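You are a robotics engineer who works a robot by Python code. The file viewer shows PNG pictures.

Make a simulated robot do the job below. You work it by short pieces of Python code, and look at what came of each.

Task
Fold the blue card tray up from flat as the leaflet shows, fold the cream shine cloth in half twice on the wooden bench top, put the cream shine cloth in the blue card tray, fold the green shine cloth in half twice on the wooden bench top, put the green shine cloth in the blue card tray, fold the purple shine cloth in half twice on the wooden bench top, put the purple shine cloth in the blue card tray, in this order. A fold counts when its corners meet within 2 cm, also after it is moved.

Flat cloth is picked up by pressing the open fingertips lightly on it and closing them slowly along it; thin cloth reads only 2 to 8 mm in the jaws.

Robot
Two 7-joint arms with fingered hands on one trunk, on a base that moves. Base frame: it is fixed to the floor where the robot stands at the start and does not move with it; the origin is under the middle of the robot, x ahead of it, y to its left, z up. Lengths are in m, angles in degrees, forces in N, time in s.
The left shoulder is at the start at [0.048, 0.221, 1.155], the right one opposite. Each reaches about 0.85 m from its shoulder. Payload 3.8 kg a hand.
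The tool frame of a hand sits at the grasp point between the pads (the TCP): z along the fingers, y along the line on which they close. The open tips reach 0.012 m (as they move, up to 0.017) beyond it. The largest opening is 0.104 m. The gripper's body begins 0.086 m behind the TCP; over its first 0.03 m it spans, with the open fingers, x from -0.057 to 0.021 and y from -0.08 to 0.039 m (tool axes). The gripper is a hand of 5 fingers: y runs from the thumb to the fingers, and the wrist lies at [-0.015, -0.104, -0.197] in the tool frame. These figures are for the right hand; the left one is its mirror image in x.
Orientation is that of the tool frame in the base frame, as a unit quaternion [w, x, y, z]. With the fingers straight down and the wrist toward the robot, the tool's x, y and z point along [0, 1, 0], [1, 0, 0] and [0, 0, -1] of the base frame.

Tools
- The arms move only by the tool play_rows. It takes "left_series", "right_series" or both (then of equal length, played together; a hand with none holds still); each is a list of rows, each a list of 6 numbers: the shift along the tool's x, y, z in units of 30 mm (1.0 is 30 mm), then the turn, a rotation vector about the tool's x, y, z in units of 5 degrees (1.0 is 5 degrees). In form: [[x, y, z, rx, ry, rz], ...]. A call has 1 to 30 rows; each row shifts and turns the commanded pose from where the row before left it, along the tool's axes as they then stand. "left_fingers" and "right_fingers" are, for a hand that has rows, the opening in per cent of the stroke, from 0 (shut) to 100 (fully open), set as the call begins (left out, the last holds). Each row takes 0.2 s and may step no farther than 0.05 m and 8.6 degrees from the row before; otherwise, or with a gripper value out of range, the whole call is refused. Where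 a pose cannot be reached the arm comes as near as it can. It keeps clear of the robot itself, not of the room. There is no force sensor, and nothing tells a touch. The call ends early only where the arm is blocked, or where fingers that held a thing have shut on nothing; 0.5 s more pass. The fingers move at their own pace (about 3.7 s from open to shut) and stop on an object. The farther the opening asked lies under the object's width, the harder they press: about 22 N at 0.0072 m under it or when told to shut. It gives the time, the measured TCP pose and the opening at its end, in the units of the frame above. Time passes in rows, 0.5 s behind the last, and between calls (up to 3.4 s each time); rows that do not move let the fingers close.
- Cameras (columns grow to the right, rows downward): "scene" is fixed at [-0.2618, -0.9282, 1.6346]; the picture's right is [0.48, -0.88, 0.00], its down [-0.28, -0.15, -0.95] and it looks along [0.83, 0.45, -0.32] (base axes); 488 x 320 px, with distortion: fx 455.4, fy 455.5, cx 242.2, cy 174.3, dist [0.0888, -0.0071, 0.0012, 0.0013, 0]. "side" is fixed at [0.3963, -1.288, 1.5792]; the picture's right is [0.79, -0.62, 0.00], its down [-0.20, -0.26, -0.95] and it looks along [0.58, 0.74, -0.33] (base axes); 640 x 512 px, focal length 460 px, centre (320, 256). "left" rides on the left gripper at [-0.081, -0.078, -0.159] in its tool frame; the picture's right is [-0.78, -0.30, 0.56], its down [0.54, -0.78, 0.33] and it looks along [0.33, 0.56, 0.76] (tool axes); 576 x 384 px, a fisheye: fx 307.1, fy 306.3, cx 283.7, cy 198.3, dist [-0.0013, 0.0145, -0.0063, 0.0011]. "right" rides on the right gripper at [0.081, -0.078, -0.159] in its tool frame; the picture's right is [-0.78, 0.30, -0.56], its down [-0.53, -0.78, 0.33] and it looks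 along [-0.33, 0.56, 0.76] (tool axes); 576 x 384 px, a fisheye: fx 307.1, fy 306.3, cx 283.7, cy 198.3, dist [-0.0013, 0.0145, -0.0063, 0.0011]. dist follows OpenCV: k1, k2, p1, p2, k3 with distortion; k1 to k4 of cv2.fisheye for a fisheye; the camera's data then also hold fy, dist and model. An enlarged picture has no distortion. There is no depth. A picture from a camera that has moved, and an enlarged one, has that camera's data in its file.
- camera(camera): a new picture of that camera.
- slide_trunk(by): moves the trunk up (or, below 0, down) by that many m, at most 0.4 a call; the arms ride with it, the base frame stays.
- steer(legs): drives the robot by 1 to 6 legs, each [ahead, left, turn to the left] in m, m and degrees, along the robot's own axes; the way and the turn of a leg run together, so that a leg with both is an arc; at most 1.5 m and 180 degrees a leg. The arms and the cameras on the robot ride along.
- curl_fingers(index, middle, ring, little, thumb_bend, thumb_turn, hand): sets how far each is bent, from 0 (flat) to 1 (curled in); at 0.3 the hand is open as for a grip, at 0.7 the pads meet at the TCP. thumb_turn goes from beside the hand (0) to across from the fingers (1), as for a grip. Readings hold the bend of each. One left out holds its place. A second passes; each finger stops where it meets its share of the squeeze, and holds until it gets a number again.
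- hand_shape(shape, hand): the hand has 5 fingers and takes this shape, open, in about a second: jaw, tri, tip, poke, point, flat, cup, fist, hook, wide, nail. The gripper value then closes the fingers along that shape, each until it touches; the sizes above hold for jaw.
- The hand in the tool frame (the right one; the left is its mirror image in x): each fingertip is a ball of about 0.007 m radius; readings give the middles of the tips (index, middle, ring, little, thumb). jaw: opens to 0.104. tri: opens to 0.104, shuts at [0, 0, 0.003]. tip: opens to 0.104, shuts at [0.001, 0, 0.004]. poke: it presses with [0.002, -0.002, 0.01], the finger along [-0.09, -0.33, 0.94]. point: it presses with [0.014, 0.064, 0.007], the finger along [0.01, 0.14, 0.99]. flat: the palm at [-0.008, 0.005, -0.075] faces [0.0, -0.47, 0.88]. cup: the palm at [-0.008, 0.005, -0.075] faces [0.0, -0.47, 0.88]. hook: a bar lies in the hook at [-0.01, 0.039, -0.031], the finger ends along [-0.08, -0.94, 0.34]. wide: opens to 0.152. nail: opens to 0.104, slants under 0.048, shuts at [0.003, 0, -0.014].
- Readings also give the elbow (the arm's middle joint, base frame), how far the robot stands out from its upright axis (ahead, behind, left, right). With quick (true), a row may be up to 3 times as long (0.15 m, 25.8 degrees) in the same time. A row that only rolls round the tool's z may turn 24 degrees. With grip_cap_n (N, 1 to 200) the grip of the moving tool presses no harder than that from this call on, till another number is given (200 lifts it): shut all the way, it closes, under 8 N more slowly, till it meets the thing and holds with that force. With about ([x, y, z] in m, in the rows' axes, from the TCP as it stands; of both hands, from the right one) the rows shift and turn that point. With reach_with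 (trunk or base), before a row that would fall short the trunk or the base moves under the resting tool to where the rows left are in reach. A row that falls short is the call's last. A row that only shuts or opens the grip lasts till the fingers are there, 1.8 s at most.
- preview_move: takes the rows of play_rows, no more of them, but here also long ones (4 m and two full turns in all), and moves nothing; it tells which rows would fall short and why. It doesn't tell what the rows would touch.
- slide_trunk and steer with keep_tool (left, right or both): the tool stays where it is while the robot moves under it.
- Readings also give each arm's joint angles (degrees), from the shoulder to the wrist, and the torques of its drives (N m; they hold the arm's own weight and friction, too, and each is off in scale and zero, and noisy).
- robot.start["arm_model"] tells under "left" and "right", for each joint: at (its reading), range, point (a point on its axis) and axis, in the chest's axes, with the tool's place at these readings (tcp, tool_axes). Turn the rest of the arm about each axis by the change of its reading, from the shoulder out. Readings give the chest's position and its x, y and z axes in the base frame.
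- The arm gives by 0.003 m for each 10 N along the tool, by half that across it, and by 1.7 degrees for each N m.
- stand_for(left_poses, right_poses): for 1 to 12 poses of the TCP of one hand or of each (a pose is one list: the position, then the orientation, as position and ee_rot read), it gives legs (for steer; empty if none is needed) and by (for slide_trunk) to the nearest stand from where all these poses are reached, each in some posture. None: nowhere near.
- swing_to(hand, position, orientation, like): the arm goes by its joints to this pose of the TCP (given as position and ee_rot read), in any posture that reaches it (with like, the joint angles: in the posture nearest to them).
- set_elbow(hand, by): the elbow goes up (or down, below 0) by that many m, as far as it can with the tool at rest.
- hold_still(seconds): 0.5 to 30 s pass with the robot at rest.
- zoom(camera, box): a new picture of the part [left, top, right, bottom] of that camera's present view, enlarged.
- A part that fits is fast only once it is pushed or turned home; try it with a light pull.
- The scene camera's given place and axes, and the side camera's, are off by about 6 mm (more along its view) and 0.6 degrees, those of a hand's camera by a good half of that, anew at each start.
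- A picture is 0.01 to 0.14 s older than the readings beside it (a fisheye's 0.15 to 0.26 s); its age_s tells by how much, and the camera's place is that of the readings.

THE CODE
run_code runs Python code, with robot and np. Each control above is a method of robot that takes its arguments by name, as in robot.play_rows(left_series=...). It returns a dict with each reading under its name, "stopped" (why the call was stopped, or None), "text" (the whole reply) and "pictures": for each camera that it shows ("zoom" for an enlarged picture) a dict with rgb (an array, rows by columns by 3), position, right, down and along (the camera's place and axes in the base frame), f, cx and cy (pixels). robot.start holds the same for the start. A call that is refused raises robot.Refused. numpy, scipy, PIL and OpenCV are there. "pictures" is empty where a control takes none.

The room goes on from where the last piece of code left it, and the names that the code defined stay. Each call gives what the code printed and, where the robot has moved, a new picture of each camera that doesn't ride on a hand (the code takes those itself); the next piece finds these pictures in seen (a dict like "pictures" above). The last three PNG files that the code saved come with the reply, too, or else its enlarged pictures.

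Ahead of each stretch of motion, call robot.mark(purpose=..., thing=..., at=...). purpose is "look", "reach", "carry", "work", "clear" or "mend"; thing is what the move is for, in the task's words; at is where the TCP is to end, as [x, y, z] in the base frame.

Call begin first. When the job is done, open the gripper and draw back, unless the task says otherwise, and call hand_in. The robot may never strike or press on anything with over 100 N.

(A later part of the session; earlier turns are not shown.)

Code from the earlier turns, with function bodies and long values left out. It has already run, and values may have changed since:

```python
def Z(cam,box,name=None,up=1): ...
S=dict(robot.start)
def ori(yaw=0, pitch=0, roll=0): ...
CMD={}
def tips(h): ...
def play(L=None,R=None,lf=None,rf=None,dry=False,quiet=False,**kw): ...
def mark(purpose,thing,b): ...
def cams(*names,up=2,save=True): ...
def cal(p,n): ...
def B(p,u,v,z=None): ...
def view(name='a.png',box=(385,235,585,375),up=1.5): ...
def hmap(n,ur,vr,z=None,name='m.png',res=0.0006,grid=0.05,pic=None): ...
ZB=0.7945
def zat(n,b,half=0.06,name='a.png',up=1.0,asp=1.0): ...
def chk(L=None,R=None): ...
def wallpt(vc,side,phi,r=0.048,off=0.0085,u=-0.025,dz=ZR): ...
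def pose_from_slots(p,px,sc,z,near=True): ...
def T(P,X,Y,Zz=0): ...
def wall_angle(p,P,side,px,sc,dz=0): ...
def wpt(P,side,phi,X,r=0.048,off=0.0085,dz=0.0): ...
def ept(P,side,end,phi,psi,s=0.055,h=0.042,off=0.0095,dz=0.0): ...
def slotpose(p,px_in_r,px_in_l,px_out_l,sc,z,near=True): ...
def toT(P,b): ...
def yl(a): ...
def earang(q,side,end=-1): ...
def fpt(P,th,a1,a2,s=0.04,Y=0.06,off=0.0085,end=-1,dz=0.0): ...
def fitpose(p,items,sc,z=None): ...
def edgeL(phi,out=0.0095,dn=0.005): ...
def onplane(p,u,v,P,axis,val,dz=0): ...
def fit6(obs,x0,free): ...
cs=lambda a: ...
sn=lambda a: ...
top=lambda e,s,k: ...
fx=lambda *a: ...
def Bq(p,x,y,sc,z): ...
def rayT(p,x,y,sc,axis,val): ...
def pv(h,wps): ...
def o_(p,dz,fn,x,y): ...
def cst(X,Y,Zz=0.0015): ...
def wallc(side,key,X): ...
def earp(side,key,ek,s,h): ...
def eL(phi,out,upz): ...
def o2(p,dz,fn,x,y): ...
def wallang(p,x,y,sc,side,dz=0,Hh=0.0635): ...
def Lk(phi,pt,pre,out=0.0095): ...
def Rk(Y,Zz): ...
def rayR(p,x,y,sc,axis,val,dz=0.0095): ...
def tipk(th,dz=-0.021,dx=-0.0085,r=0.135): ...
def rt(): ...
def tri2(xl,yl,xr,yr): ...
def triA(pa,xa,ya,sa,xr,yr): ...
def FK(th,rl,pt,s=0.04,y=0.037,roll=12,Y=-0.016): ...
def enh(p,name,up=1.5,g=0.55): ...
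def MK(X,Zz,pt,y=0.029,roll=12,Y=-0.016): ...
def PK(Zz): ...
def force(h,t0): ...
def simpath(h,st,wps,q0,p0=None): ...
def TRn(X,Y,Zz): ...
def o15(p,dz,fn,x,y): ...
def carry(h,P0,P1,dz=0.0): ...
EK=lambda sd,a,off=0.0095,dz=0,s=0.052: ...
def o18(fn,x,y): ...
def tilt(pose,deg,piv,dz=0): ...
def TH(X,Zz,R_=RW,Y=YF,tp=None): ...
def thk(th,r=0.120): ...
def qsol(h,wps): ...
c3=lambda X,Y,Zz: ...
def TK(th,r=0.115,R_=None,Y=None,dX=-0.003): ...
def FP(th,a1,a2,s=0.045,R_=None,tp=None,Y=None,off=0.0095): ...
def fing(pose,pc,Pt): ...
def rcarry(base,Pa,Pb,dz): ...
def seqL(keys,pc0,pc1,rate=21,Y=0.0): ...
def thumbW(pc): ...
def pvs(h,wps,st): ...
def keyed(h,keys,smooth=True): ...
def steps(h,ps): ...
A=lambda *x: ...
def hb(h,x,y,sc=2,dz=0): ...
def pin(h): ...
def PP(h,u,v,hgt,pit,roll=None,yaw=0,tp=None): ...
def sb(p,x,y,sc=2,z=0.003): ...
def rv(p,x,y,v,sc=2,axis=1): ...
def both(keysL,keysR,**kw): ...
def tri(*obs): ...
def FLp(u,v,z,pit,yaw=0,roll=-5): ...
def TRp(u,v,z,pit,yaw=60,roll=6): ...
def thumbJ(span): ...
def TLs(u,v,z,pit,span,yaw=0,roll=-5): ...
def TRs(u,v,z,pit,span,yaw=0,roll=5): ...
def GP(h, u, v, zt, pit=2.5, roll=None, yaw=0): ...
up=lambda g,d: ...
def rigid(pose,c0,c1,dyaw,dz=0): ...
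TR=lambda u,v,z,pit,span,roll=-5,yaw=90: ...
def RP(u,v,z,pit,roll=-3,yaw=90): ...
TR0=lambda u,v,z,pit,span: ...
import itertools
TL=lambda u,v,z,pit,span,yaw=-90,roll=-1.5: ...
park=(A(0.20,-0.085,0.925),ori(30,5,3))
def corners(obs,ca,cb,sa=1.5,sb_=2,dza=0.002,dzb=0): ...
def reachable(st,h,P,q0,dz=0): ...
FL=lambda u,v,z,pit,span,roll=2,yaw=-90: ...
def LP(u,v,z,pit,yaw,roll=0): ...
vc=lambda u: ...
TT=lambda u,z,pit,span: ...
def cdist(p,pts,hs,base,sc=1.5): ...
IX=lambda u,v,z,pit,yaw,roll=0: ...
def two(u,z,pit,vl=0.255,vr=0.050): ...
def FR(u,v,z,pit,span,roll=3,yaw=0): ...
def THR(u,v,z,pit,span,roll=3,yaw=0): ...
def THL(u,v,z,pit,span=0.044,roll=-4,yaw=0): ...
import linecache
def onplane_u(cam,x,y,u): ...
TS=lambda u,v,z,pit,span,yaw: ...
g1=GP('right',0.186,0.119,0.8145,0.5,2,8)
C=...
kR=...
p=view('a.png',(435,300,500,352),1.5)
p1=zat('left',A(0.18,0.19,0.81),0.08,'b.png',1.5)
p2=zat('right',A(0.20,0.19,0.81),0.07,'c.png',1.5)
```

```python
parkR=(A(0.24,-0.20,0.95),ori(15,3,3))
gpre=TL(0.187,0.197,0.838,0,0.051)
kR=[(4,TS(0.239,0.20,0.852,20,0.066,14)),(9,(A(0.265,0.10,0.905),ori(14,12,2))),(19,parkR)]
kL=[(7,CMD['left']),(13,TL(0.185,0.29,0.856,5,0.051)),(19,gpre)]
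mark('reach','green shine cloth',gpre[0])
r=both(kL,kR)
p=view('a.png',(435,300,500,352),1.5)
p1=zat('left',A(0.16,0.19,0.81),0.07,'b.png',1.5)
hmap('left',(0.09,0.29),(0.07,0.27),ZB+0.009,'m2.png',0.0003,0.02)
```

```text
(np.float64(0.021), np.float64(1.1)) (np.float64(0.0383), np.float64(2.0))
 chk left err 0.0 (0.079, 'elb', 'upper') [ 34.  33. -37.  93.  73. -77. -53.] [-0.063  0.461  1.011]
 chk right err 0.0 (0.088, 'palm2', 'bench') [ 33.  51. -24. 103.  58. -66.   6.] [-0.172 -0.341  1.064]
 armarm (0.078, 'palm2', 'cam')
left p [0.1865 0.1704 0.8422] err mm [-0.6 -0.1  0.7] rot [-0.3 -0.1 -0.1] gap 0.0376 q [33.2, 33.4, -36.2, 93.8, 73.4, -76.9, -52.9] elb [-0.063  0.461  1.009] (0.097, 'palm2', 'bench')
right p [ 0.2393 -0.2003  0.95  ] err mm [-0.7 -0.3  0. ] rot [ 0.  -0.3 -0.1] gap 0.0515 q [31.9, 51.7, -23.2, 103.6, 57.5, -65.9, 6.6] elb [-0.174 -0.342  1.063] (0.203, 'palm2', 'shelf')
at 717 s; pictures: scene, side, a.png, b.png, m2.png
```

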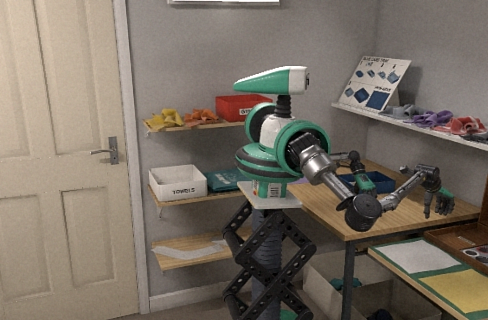

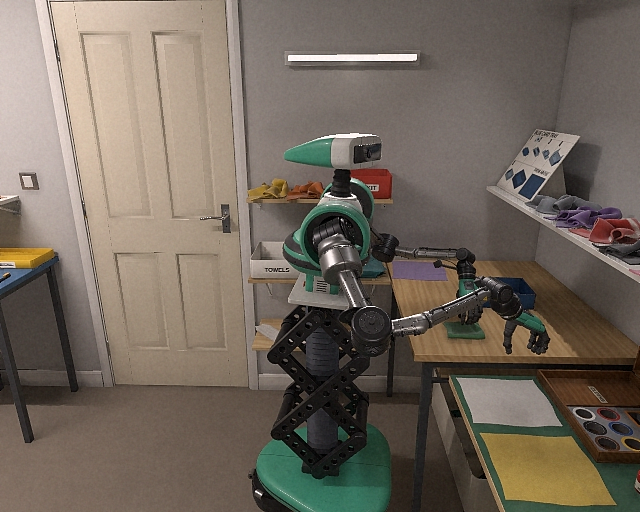

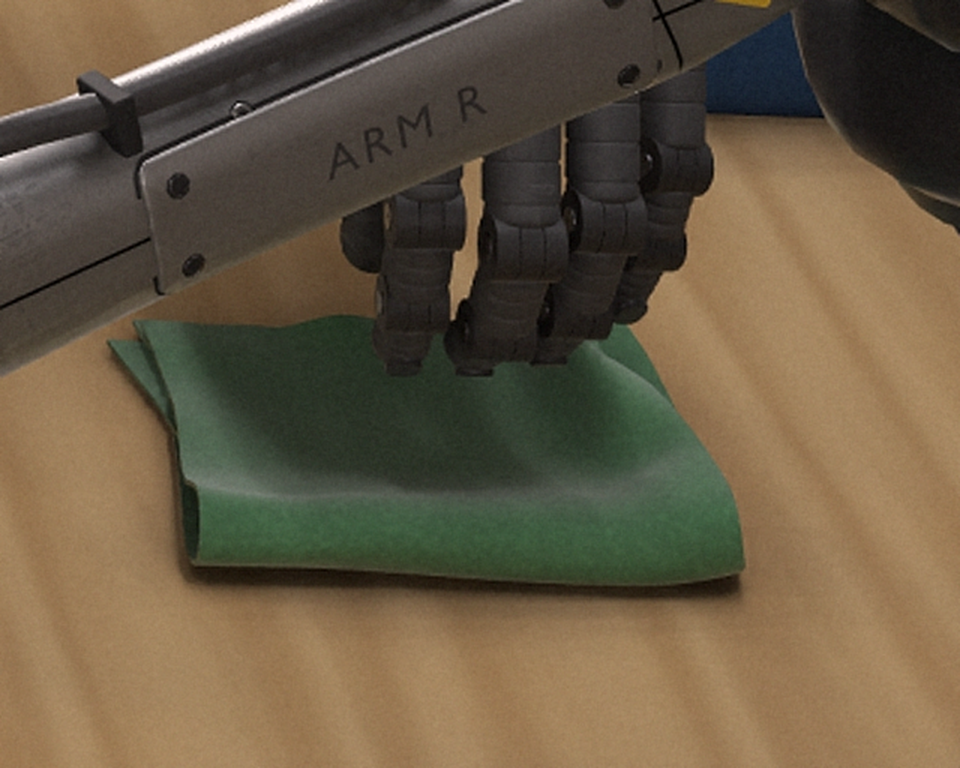

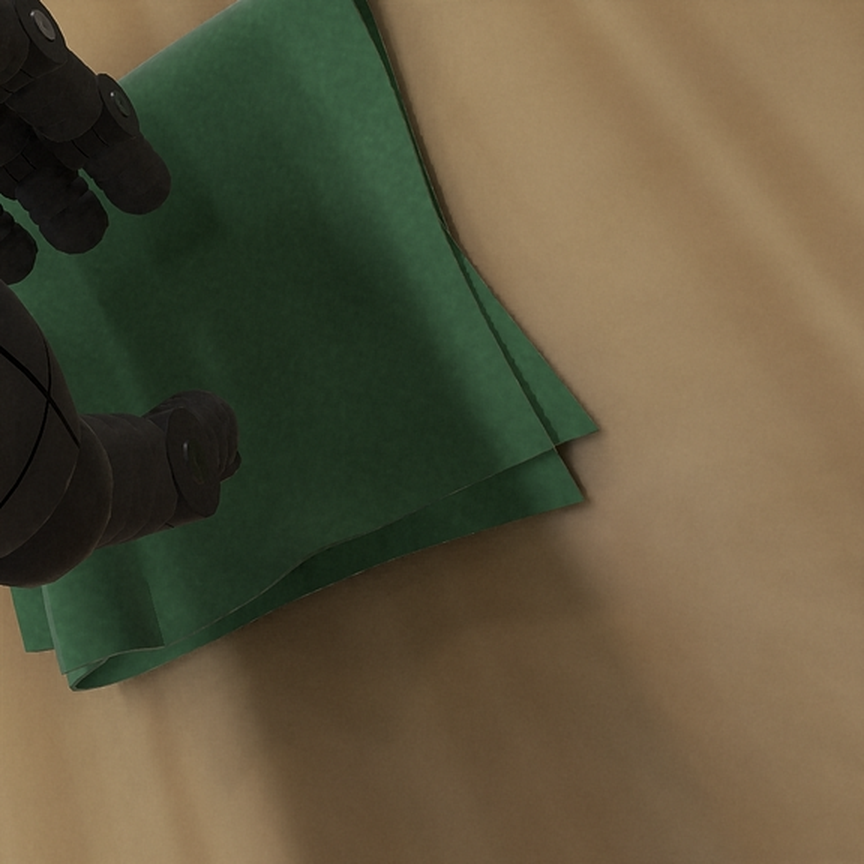

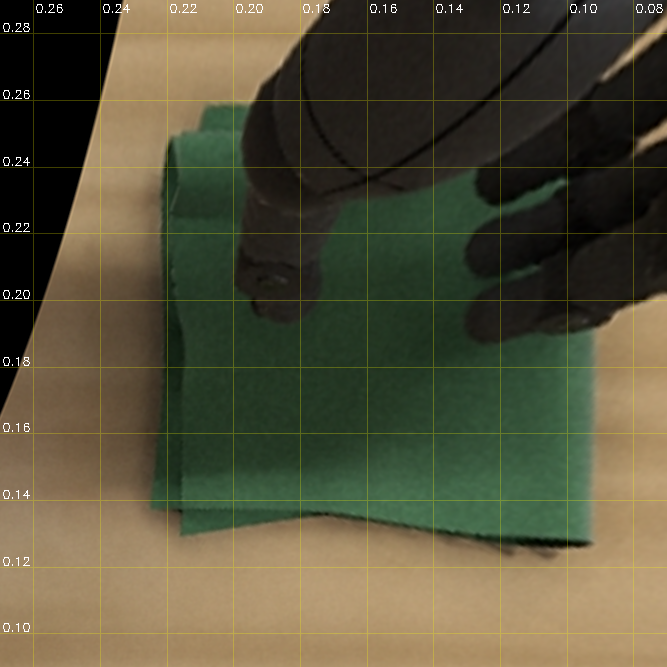

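```python
g1=TL(0.187,0.197,0.8072,0,0.051)
g2=TL(0.124,0.197-0.135,0.8072,0,0.051)
mark('carry','green shine cloth',g2[0])
r=both([(5,g1),(6,g1),(20,g2)],None)
print(tips('left').round(4))
hmap('left',(0.03,0.21),(-0.06,0.12),ZB+0.009,'m2.png',0.0003,0.01)
pc=cal(Z('scene',[345,210,400,245],'a.png',2),'scene')
p=view('b.png',(420,325,485,377),1.5)
```

```text
(np.float64(0.015), np.float64(0.0))
 chk left err 0.0001 (0.066, 'palm2', 'bench') [ 32.  20. -48.  95.  57. -71. -39.] [-0.066  0.392  0.977]
 armarm (0.217, 'palm2', 'cam')
left p [0.1255 0.0357 0.8129] err mm [1.4 0.2 2.2] rot [-0.1 -0.3 -0.2] gap 0.0363 q [32.0, 19.5, -47.7, 95.3, 57.1, -71.0, -38.7] elb [-0.065  0.392  0.978] (0.069, 'palm2', 'bench')
[[0.1192 0.0107 0.8095]
 [0.1366 0.0103 0.808 ]
 [0.1533 0.0098 0.8126]
 [0.1693 0.0078 0.8244]
 [0.1248 0.0612 0.81  ]]
at 722 s; pictures: scene, side, m2.png, a.png, b.png
```

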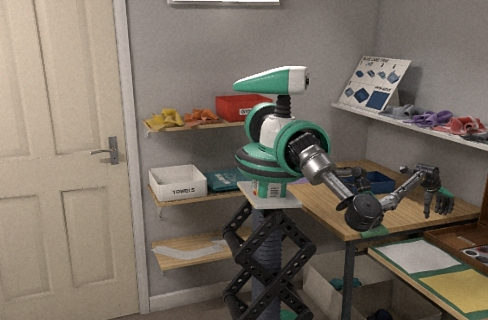

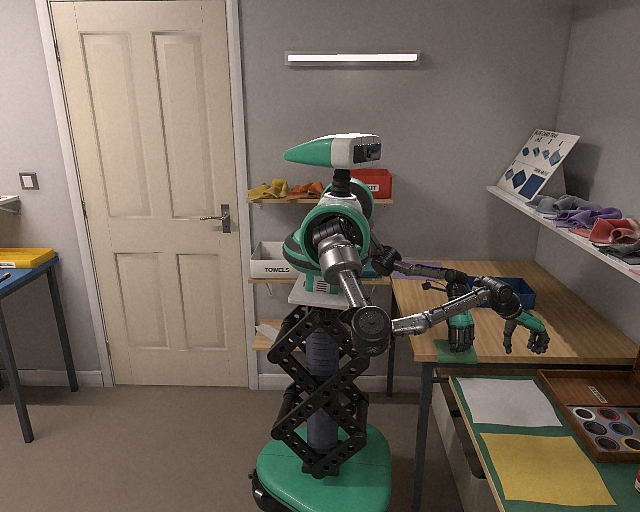

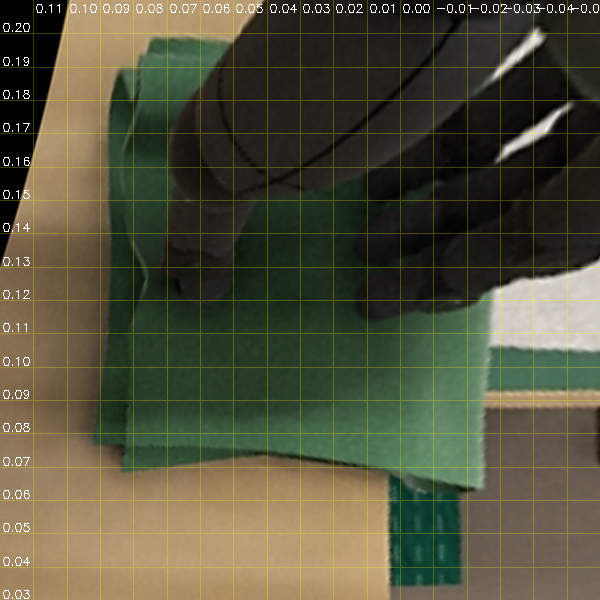

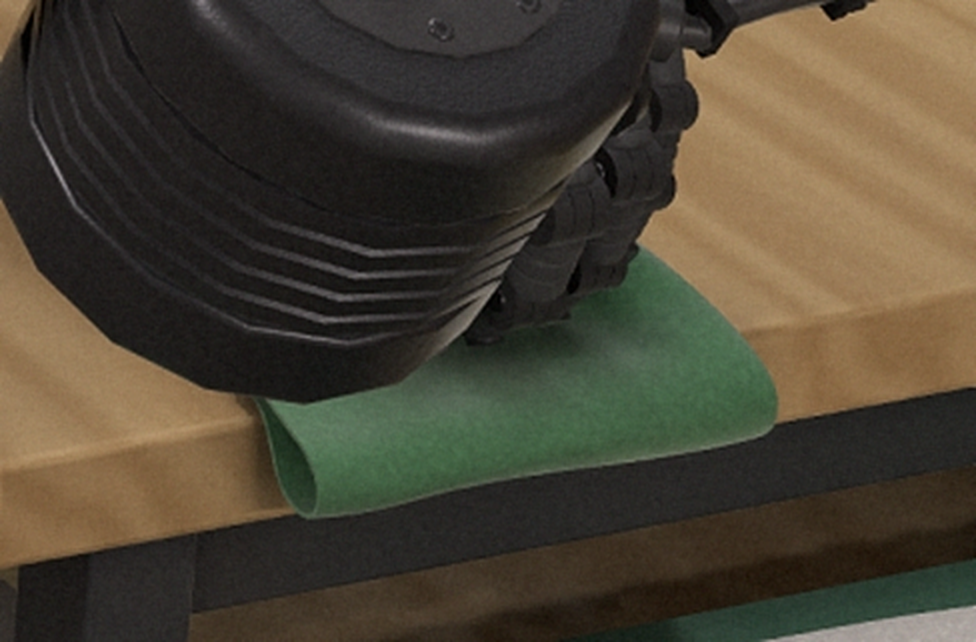

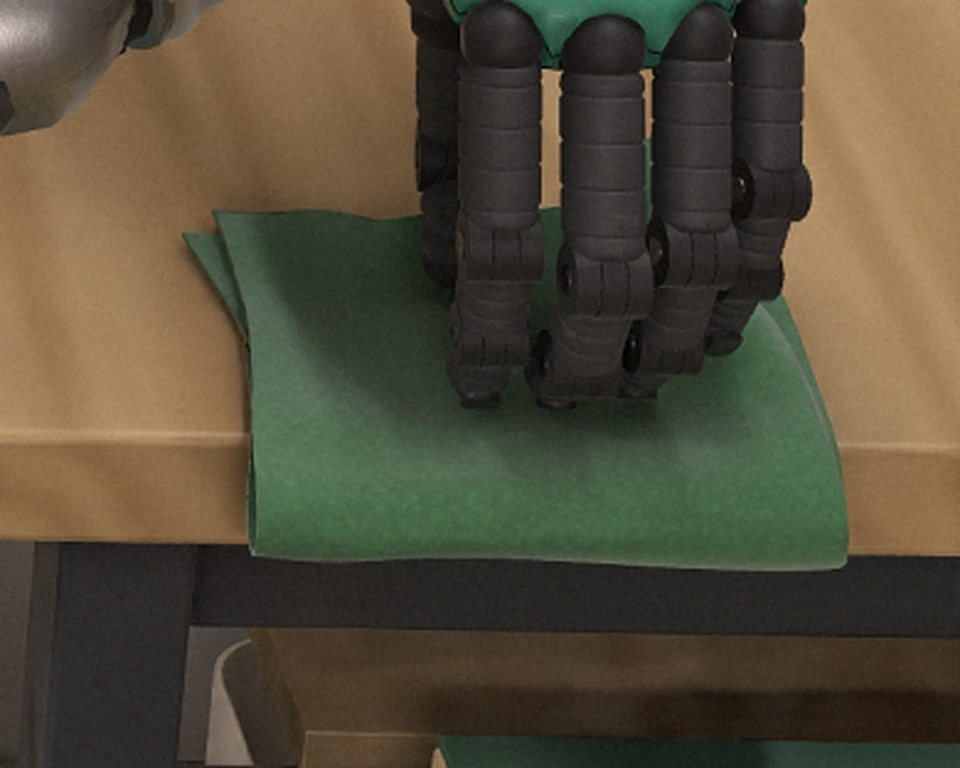

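```python
print('bottom near',tri((p,254/1.5,555/1.5,0),(pc,308/2,517/2,0)),'far',tri((p,846/1.5,563/1.5,0),(pc,775/2,428/2,0)))
print([onplane_u(p,x/1.5,y/1.5,0.127) for x,y in[(500,558),(530,558),(560,560)]])
kL=[(2,FL(0.125,0.012,0.821,-1,0.060,-1)),(4,FL(0.125,-0.006,0.828,-4,0.074,-1)),(7,FL(0.126,-0.044,0.824,-13,0.08,0)),(10,FL(0.127,-0.063,0.796,-29,0.08)),(14,FL(0.127,-0.052,0.766,-44,0.08)),(18,FL(0.127,-0.017,0.763,-47,0.08))]
Lp=keyed('left',kL)
for i,(p_,R_) in enumerate(Lp):
    sp=min(0.08,0.051+0.041*0.2*(i+0.5))
    print(i,(p_+R_@[0,-sp/2,0.003]).round(3),(p_+R_@[-0.006,sp/2,0.004]).round(3),(p_+R_@[0.027,sp/2,0.0]).round(3))
print(steps('left',Lp),chk(L=Lp),pv('left',Lp)[:60])
```

```text
bottom near [ 0.0651 -0.026   0.7851] far [ 0.1884 -0.033   0.7899]
[array([0.127 , 0.0071, 0.7647]), array([ 0.127 , -0.0151,  0.7786]), array([ 0.127 , -0.0368,  0.7917])]
0 [0.123 0.067 0.815] [0.117 0.012 0.813] [0.15  0.012 0.817]
1 [0.122 0.074 0.823] [0.116 0.01  0.821] [0.149 0.01  0.824]
2 [0.122 0.074 0.829] [0.116 0.003 0.825] [0.149 0.002 0.829]
3 [0.122 0.071 0.834] [ 0.116 -0.009  0.827] [ 0.149 -0.009  0.831]
4 [0.122 0.06  0.837] [ 0.116 -0.019  0.827] [ 0.149 -0.02   0.831]
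5 [0.123 0.046 0.84 ] [ 0.117 -0.033  0.826] [ 0.15  -0.033  0.829]
6 [0.123 0.034 0.842] [ 0.117 -0.044  0.824] [ 0.15  -0.045  0.827]
7 [0.123 0.023 0.842] [ 0.117 -0.053  0.817] [ 0.15  -0.054  0.821]
8 [0.124 0.012 0.839] [ 0.118 -0.061  0.806] [ 0.151 -0.063  0.81 ]
9 [0.124 0.007 0.835] [ 0.118 -0.063  0.795] [ 0.151 -0.065  0.8  ]
10 [0.124 0.006 0.831] [ 0.118 -0.06   0.786] [ 0.151 -0.063  0.79 ]
11 [0.124 0.005 0.827] [ 0.118 -0.057  0.777] [ 0.151 -0.061  0.781]
12 [0.124 0.005 0.823] [ 0.118 -0.054  0.769] [ 0.151 -0.058  0.773]
13 [0.124 0.005 0.822] [ 0.118 -0.051  0.765] [ 0.151 -0.055  0.769]
14 [0.124 0.011 0.822] [ 0.118 -0.045  0.764] [ 0.151 -0.049  0.768]
15 [0.124 0.021 0.822] [ 0.118 -0.034  0.763] [ 0.151 -0.038  0.767]
16 [0.124 0.031 0.822] [ 0.118 -0.023  0.763] [ 0.151 -0.027  0.766]
17 [0.124 0.037 0.822] [ 0.118 -0.016  0.762] [ 0.151 -0.02   0.766]
 chk left err 0.0 (0.045, 'palm2', 'bench') [ 53. -10. -71.  58.  37. -96. -24.] [-0.011  0.229  1.041]
 armarm (0.056, 'wr', 'cam')
(np.float64(0.0138), np.float64(5.9)) True every row is in reach | left fingertips at the last pose, as
at 722 s; pictures: scene, side
```

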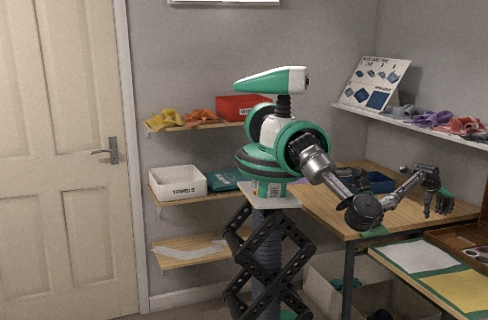

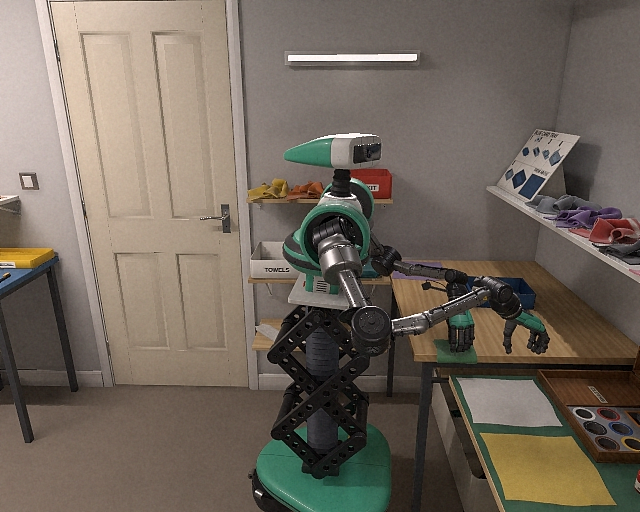

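```python
kL=[(2,FL(0.125,0.012,0.821,-1,0.060,-1)),(4,FL(0.125,-0.006,0.828,-4,0.072,-1)),(7,FL(0.126,-0.044,0.824,-13,0.08,0)),(10,FL(0.127,-0.063,0.796,-29,0.08)),(14,FL(0.127,-0.052,0.767,-44,0.08)),(18,FL(0.127,-0.018,0.765,-46,0.08))]
mark('reach','green shine cloth',kL[-1][1][0])
r=both(kL,None,lf=43.4)
print(tips('left').round(4),S['left_fingertips'])
pc=cal(Z('scene',[345,210,400,245],'a.png',2),'scene')
p=view('b.png',(420,330,485,382),1.5)
hp=cams('left')
```

```text
(np.float64(0.0132), np.float64(5.9))
 chk left err 0.0 (0.046, 'palm2', 'bench') [ 53. -10. -70.  59.  37. -96. -24.] [-0.01   0.233  1.039]
 armarm (0.055, 'wr', 'cam')
left p [0.1242 0.0071 0.7962] err mm [ 0.4 -0.3  0.1] rot [-0.  -0.  -0.2] gap 0.0644 q [64.3, -7.3, -87.6, 59.6, 57.0, -88.7, -16.8] elb [0.02  0.24  1.077] (0.047, 'palm2', 'bench')
[[ 0.1185 -0.0181  0.7644]
 [ 0.1347 -0.0182  0.7653]
 [ 0.1525 -0.0204  0.768 ]
 [ 0.1671 -0.0323  0.7758]
 [ 0.1243  0.0371  0.8248]] [[-0.0058, 0.0404, 0.0038], [0.0104, 0.0397, 0.0037], [0.0283, 0.0393, 0.0009], [0.0434, 0.042, -0.0125], [-0.0001, -0.0415, 0.0017]]
at 726 s; pictures: scene, side, a.png, b.png, h.png
```

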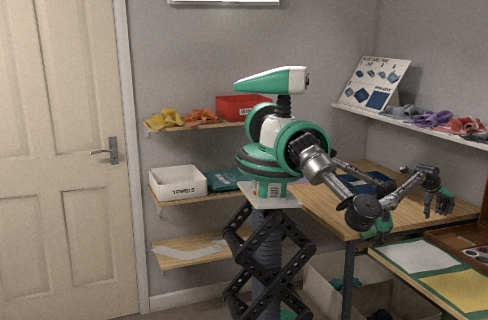

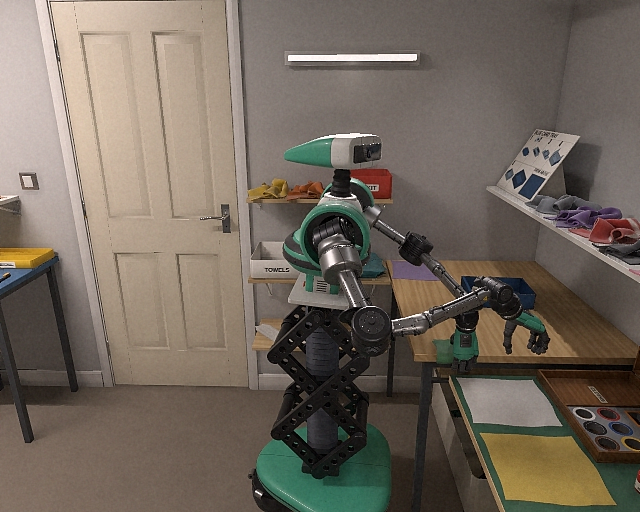

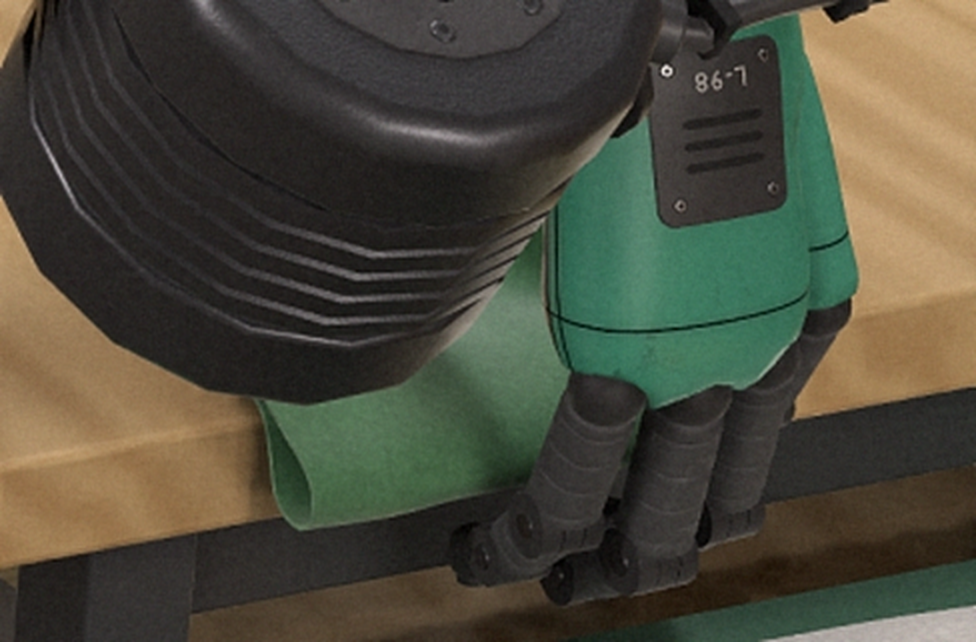

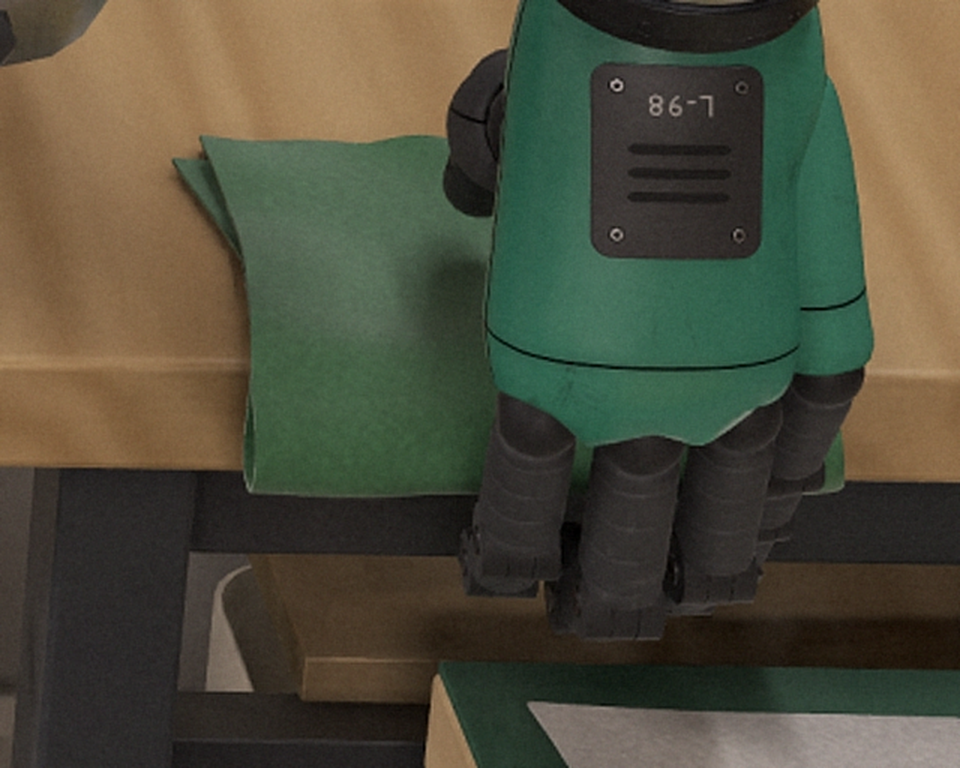

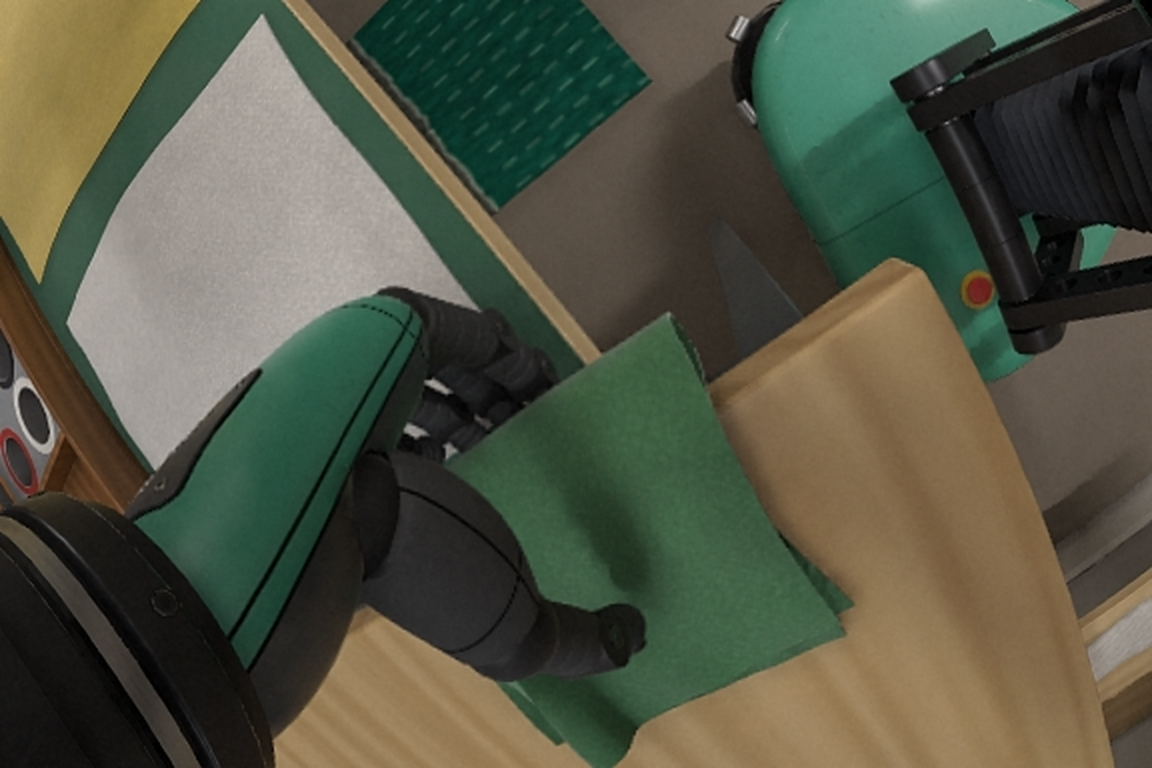

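```python
zs=[0.771,0.780,0.789,0.797,0.804,0.809,0.813,0.816,0.818,0.819,0.819,0.819,0.819]
vs=[-0.017,-0.016,-0.0155,-0.015,-0.013,-0.011,-0.009,-0.007]+[-0.006]*5
Lp=[FL(0.127,v_,z_,-45,max(0.017,0.08-0.0066*(i+1.0))) for i,(v_,z_) in enumerate(zip(vs,zs))]
mark('work','green shine cloth',Lp[-1][0])
if chk(L=Lp): play(L=Lp,lf=0)
print(tips('left').round(4),S['left_fingertips'])
p=view('b.png',(420,320,485,372),1.5)
hp=cams('left')
```

```text
chk left err 0.0001 (0.049, 'palm2', 'bench') [ 66.  -7. -86.  62.  58. -92. -16.] [0.026 0.24  1.088]
 armarm (0.047, 'wr', 'cam')
left p [ 0.1238 -0.0027  0.8275] err mm [-0.1 -0.3  0.1] rot [ 0.1 -0.2 -0.1] gap 0.0 q [66.3, -7.2, -85.4, 62.6, 57.9, -91.8, -15.6] elb [0.025 0.24  1.087] (0.077, 'palm2', 'bench')
[[ 0.1161 -0.0013  0.8224]
 [ 0.1354 -0.0024  0.822 ]
 [ 0.1519 -0.0038  0.8279]
 [ 0.1667 -0.0139  0.8354]
 [ 0.124   0.0087  0.8335]] [[-0.0079, 0.0026, 0.0043], [0.0114, 0.0037, 0.0046], [0.0281, 0.0005, 0.0], [0.0434, 0.0024, -0.0118], [0.0, -0.0123, 0.0038]]
at 730 s; pictures: scene, side, b.png, h.png
```

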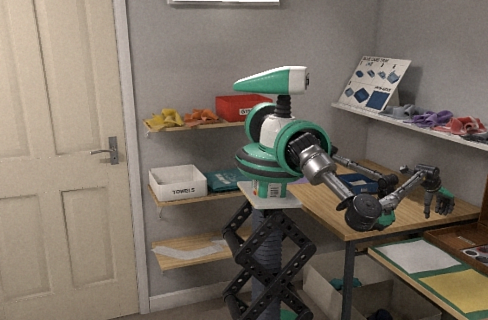

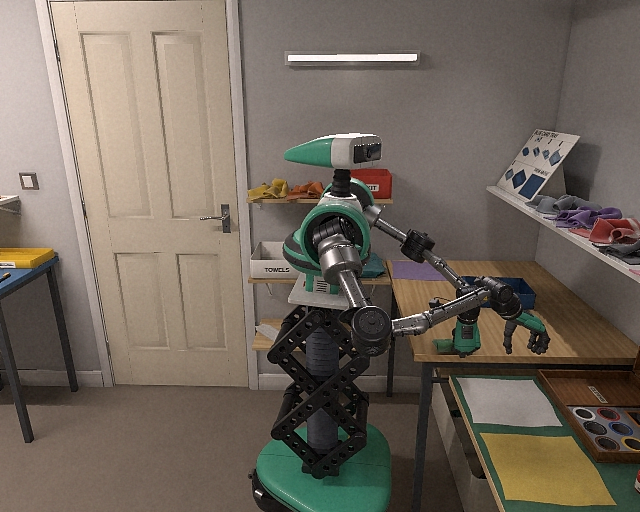

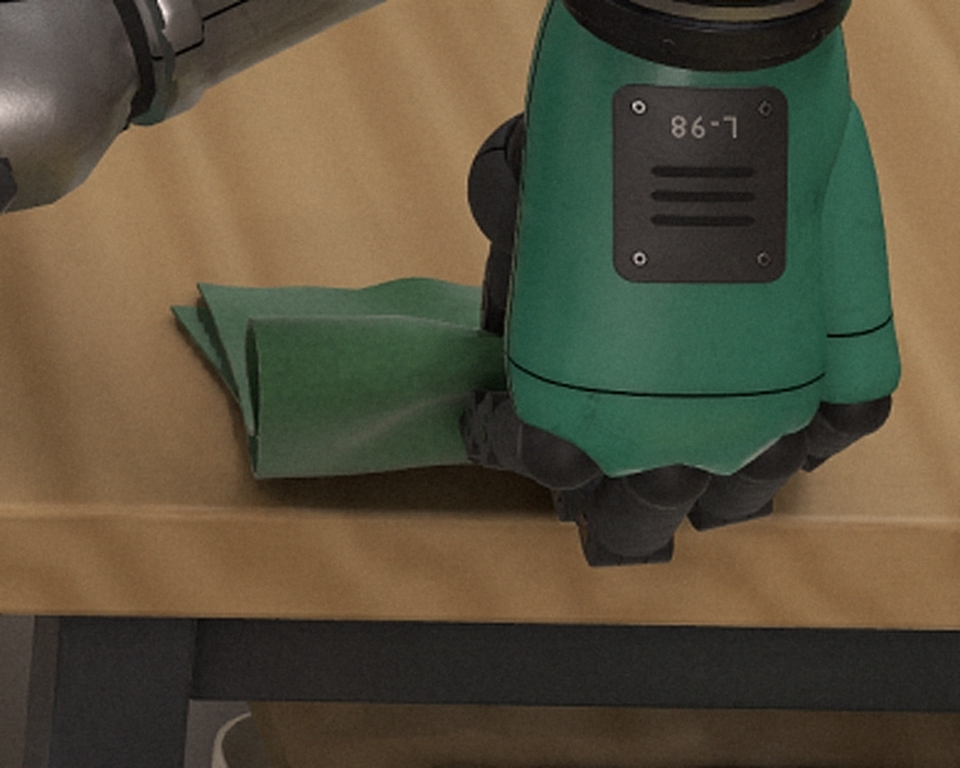

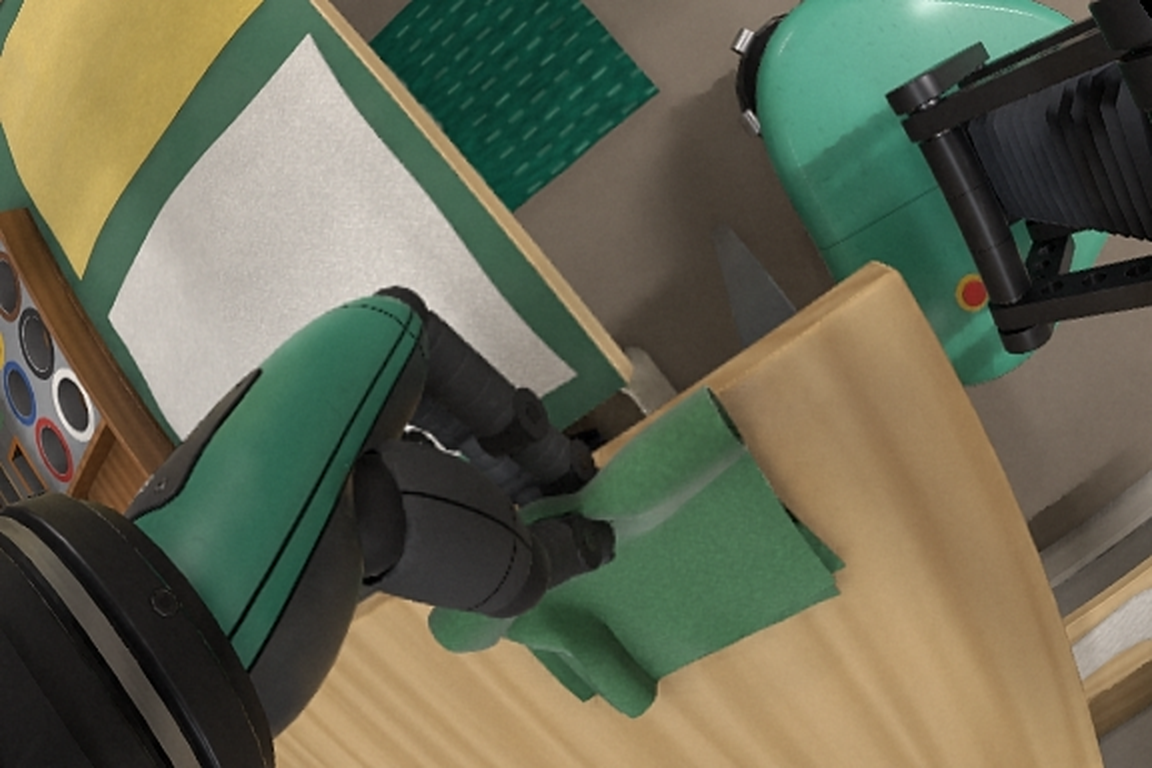

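```python
pl_=pin('left');print(pl_)
kL=[(5,LP(0.128,0.028,0.878,-33,-90,2)),(11,LP(0.15,0.11,0.945,-18,-76)),(19,LP(0.25,0.31,0.985,-8,-36)),(27,LP(0.35,vc(0.35),0.98,-6,-3.5))]
mark('carry','green shine cloth',LP(0.46,vc(0.46),0.83,-5,-3.5)[0])
r=both(kL,None)
print(S['left_fingertips'])
pa=view('a.png',(450,235,545,311),1.5)
hp=cams('left')
pc=cal(Z('scene',[325,140,405,200],'b.png',2),'scene')
```

```text
[ 0.0009 -0.0046  0.0041]
(np.float64(0.0324), np.float64(5.8))
 chk left err 0.0 (0.051, 'elb', 'upper') [ 60.  58. -46.  80.  62. -71.  16.] [-0.043  0.549  1.139]
 armarm (0.047, 'wr', 'cam')
left p [0.3555 0.45   0.9835] err mm [ 0.5  0.3 -0.1] rot [ 0.1  0.2 -0. ] gap 0.0 q [61.8, 58.1, -48.0, 79.6, 62.5, -70.4, 16.4] elb [-0.043  0.55   1.144] (0.062, 'elb', 'upper')
[[-0.0073, 0.003, 0.0046], [0.0111, 0.0027, 0.0052], [0.0281, 0.0005, 0.0], [0.0434, 0.0024, -0.0118], [-0.0006, -0.0116, 0.0044]]
at 736 s; pictures: scene, side, a.png, h.png, b.png
```

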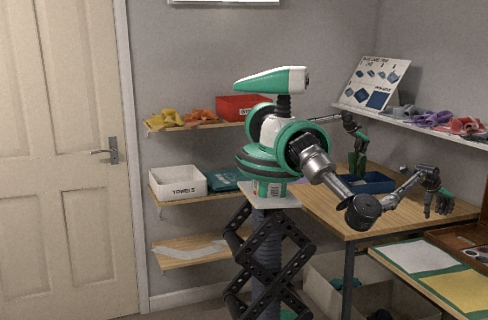

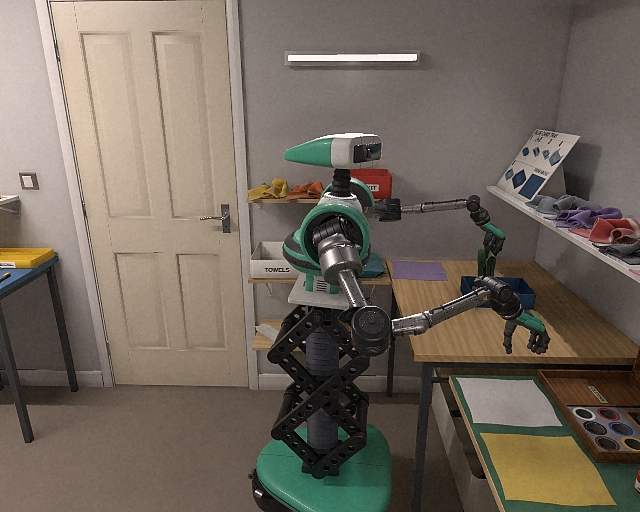

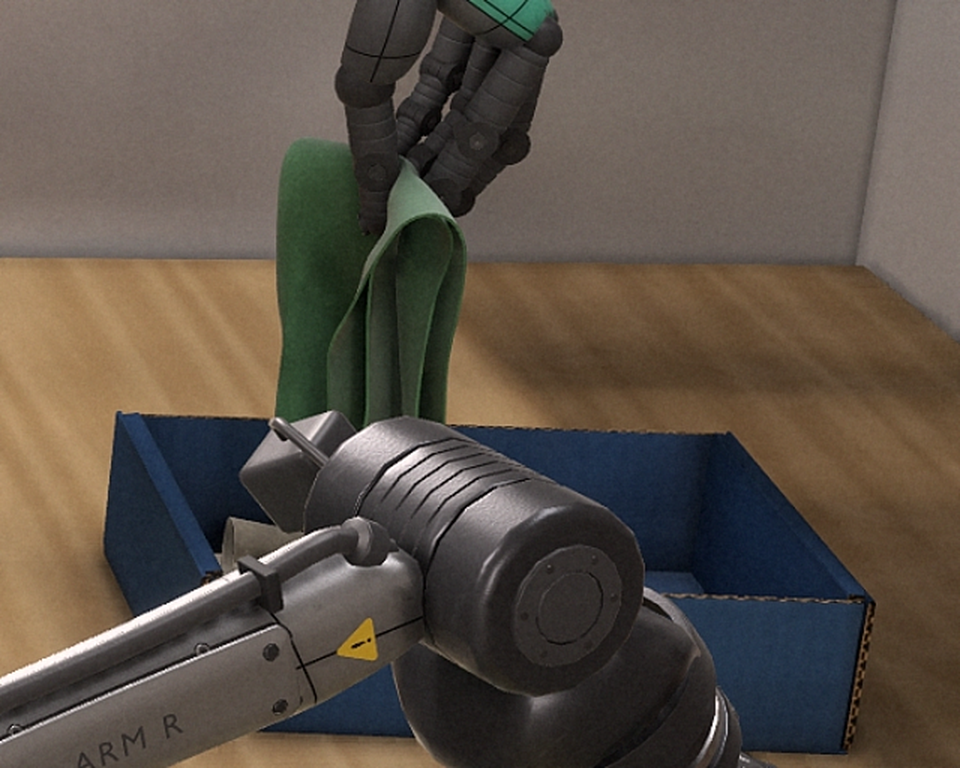

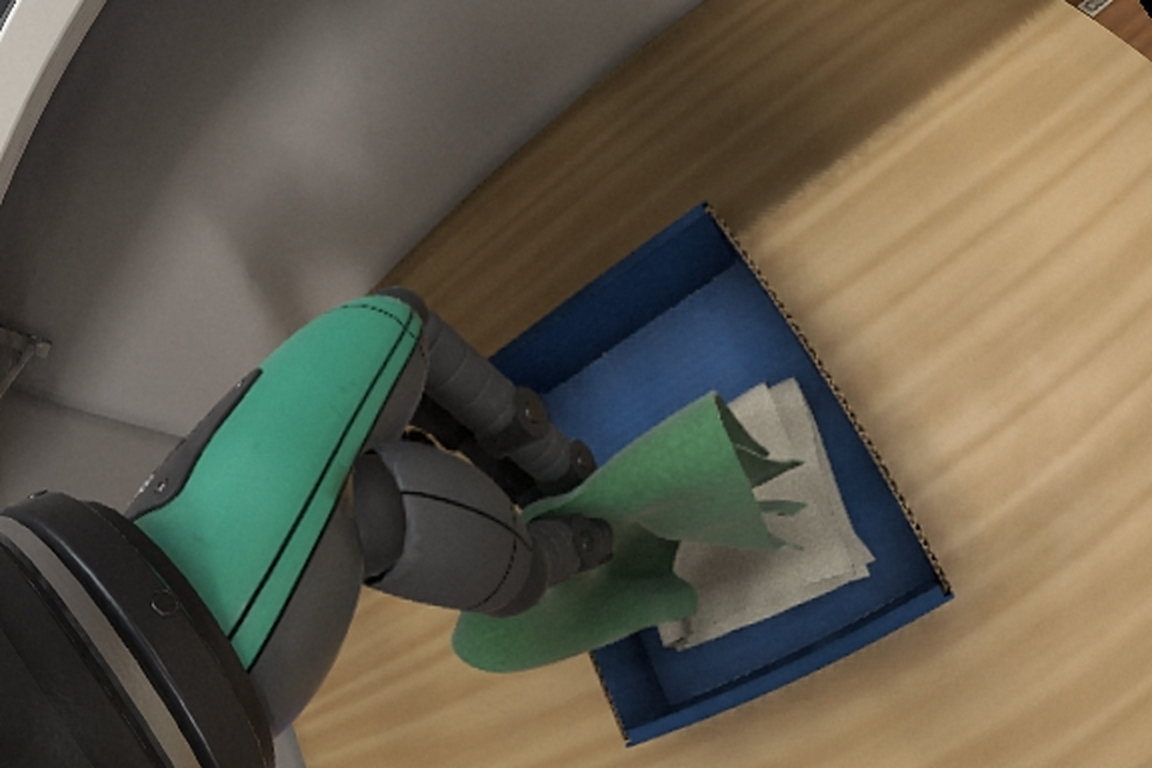

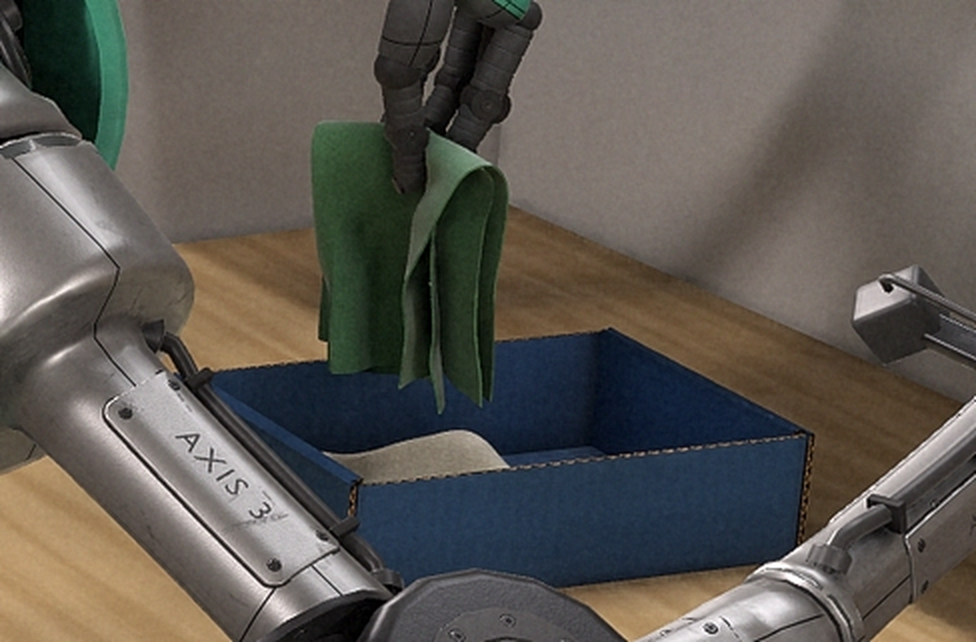

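```python
cL=cal(hp['left'],'left')
for nm,s,l in [('B1',(400,388),(800,549)),('B2',(440,413),(807,507)),('A2',(481,406),(804,463)),('far',(335,373),(697,605)),('foldR',(495,170),(715,393)),('foldL',(318,125),(455,640))]:
    print(nm,tri((pc,s[0]/2,s[1]/2,0),(cL,l[0]/2,l[1]/2,0.002)))
for x,y in [(953,593),(628,745),(705,203)]: print(hb('left',x,y,2,0.063))
for x,y in [(875,560),(868,577),(795,378),(767,382),(680,650)]: print('cream',hb('left',x,y,2,0.008))
pz=zat('left',A(0.35,0.40,0.87),0.045,'b.png',1.3)
```

```text
B1 [0.3179 0.4069 0.8898]
B2 [0.3335 0.396  0.8788]
A2 [0.3497 0.3866 0.8833]
far [0.3205 0.4626 0.8795]
foldR [0.3508 0.3901 0.9994]
foldL [0.3331 0.5084 0.991 ]
[0.2651 0.3612 0.8605]
[0.2754 0.5369 0.8605]
[0.5122 0.3476 0.8605]
cream [0.2997 0.3861 0.8055]
cream [0.294  0.394  0.8055]
cream [0.413  0.3677 0.8055]
cream [0.4214 0.3827 0.8055]
cream [0.3124 0.5091 0.8055]
at 736 s; pictures: b.png
```

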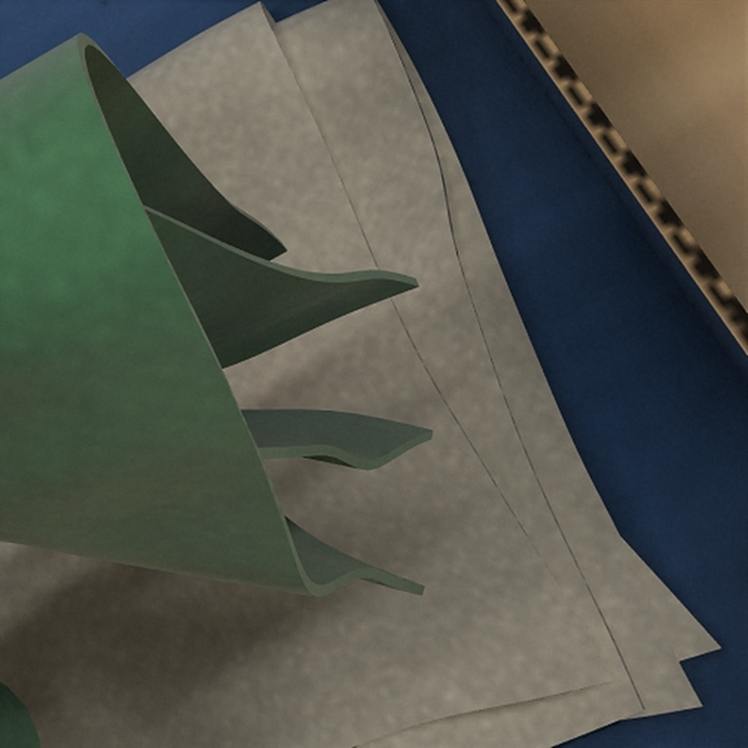

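```python
kL=[(4,LP(0.340,vc(0.340),0.94,-10,-3.5)),(7,LP(0.341,vc(0.341),0.911,-14,-3.5)),(13,LP(0.400,vc(0.400),0.873,-10,-3.5)),(17,LP(0.432,vc(0.432),0.855,-4,-3.5))]
waitR=GP('right',0.135,0.0,0.875,-3,5.5,0)
kR=[(17,waitR)]
mark('carry','green shine cloth',kL[-1][1][0])
r=both(kL,kR,rf=66)
pa=view('a.png',(455,258,540,316),1.5)
hp=cams('left')
pz=zat('left',A(0.345,0.395,0.808),0.04,'b.png',1.3)
```

```text
(np.float64(0.0141), np.float64(1.9)) (np.float64(0.0183), np.float64(1.3))
 chk left err 0.0 (0.062, 'elb', 'upper') [ 65.  35. -52.  38.  60. -51.  -1.] [0.022 0.455 1.113]
 chk right err 0.0001 (0.141, 'palm2', 'bench') [ 24.  34. -43. 125.  18. -85.  50.] [-0.172 -0.266  0.988]
 armarm (0.272, 'sh', 'sh')
left p [0.4377 0.4439 0.8592] err mm [ 0.9 -0.6  0.4] rot [ 0.1 -0.1 -0.2] gap 0.0 q [65.3, 35.0, -51.8, 38.7, 60.1, -50.8, -0.9] elb [0.022 0.456 1.113] (0.101, 'wr', 'shelf')
right p [ 0.1347 -0.0007  0.8853] err mm [-0.3 -0.7 -0.4] rot [-0.2 -0.3  0.2] gap 0.0673 q [24.1, 34.0, -42.7, 125.0, 18.3, -85.0, 49.6] elb [-0.172 -0.267  0.988] (0.141, 'palm2', 'bench')
at 740 s; pictures: scene, side, a.png, h.png, b.png
```

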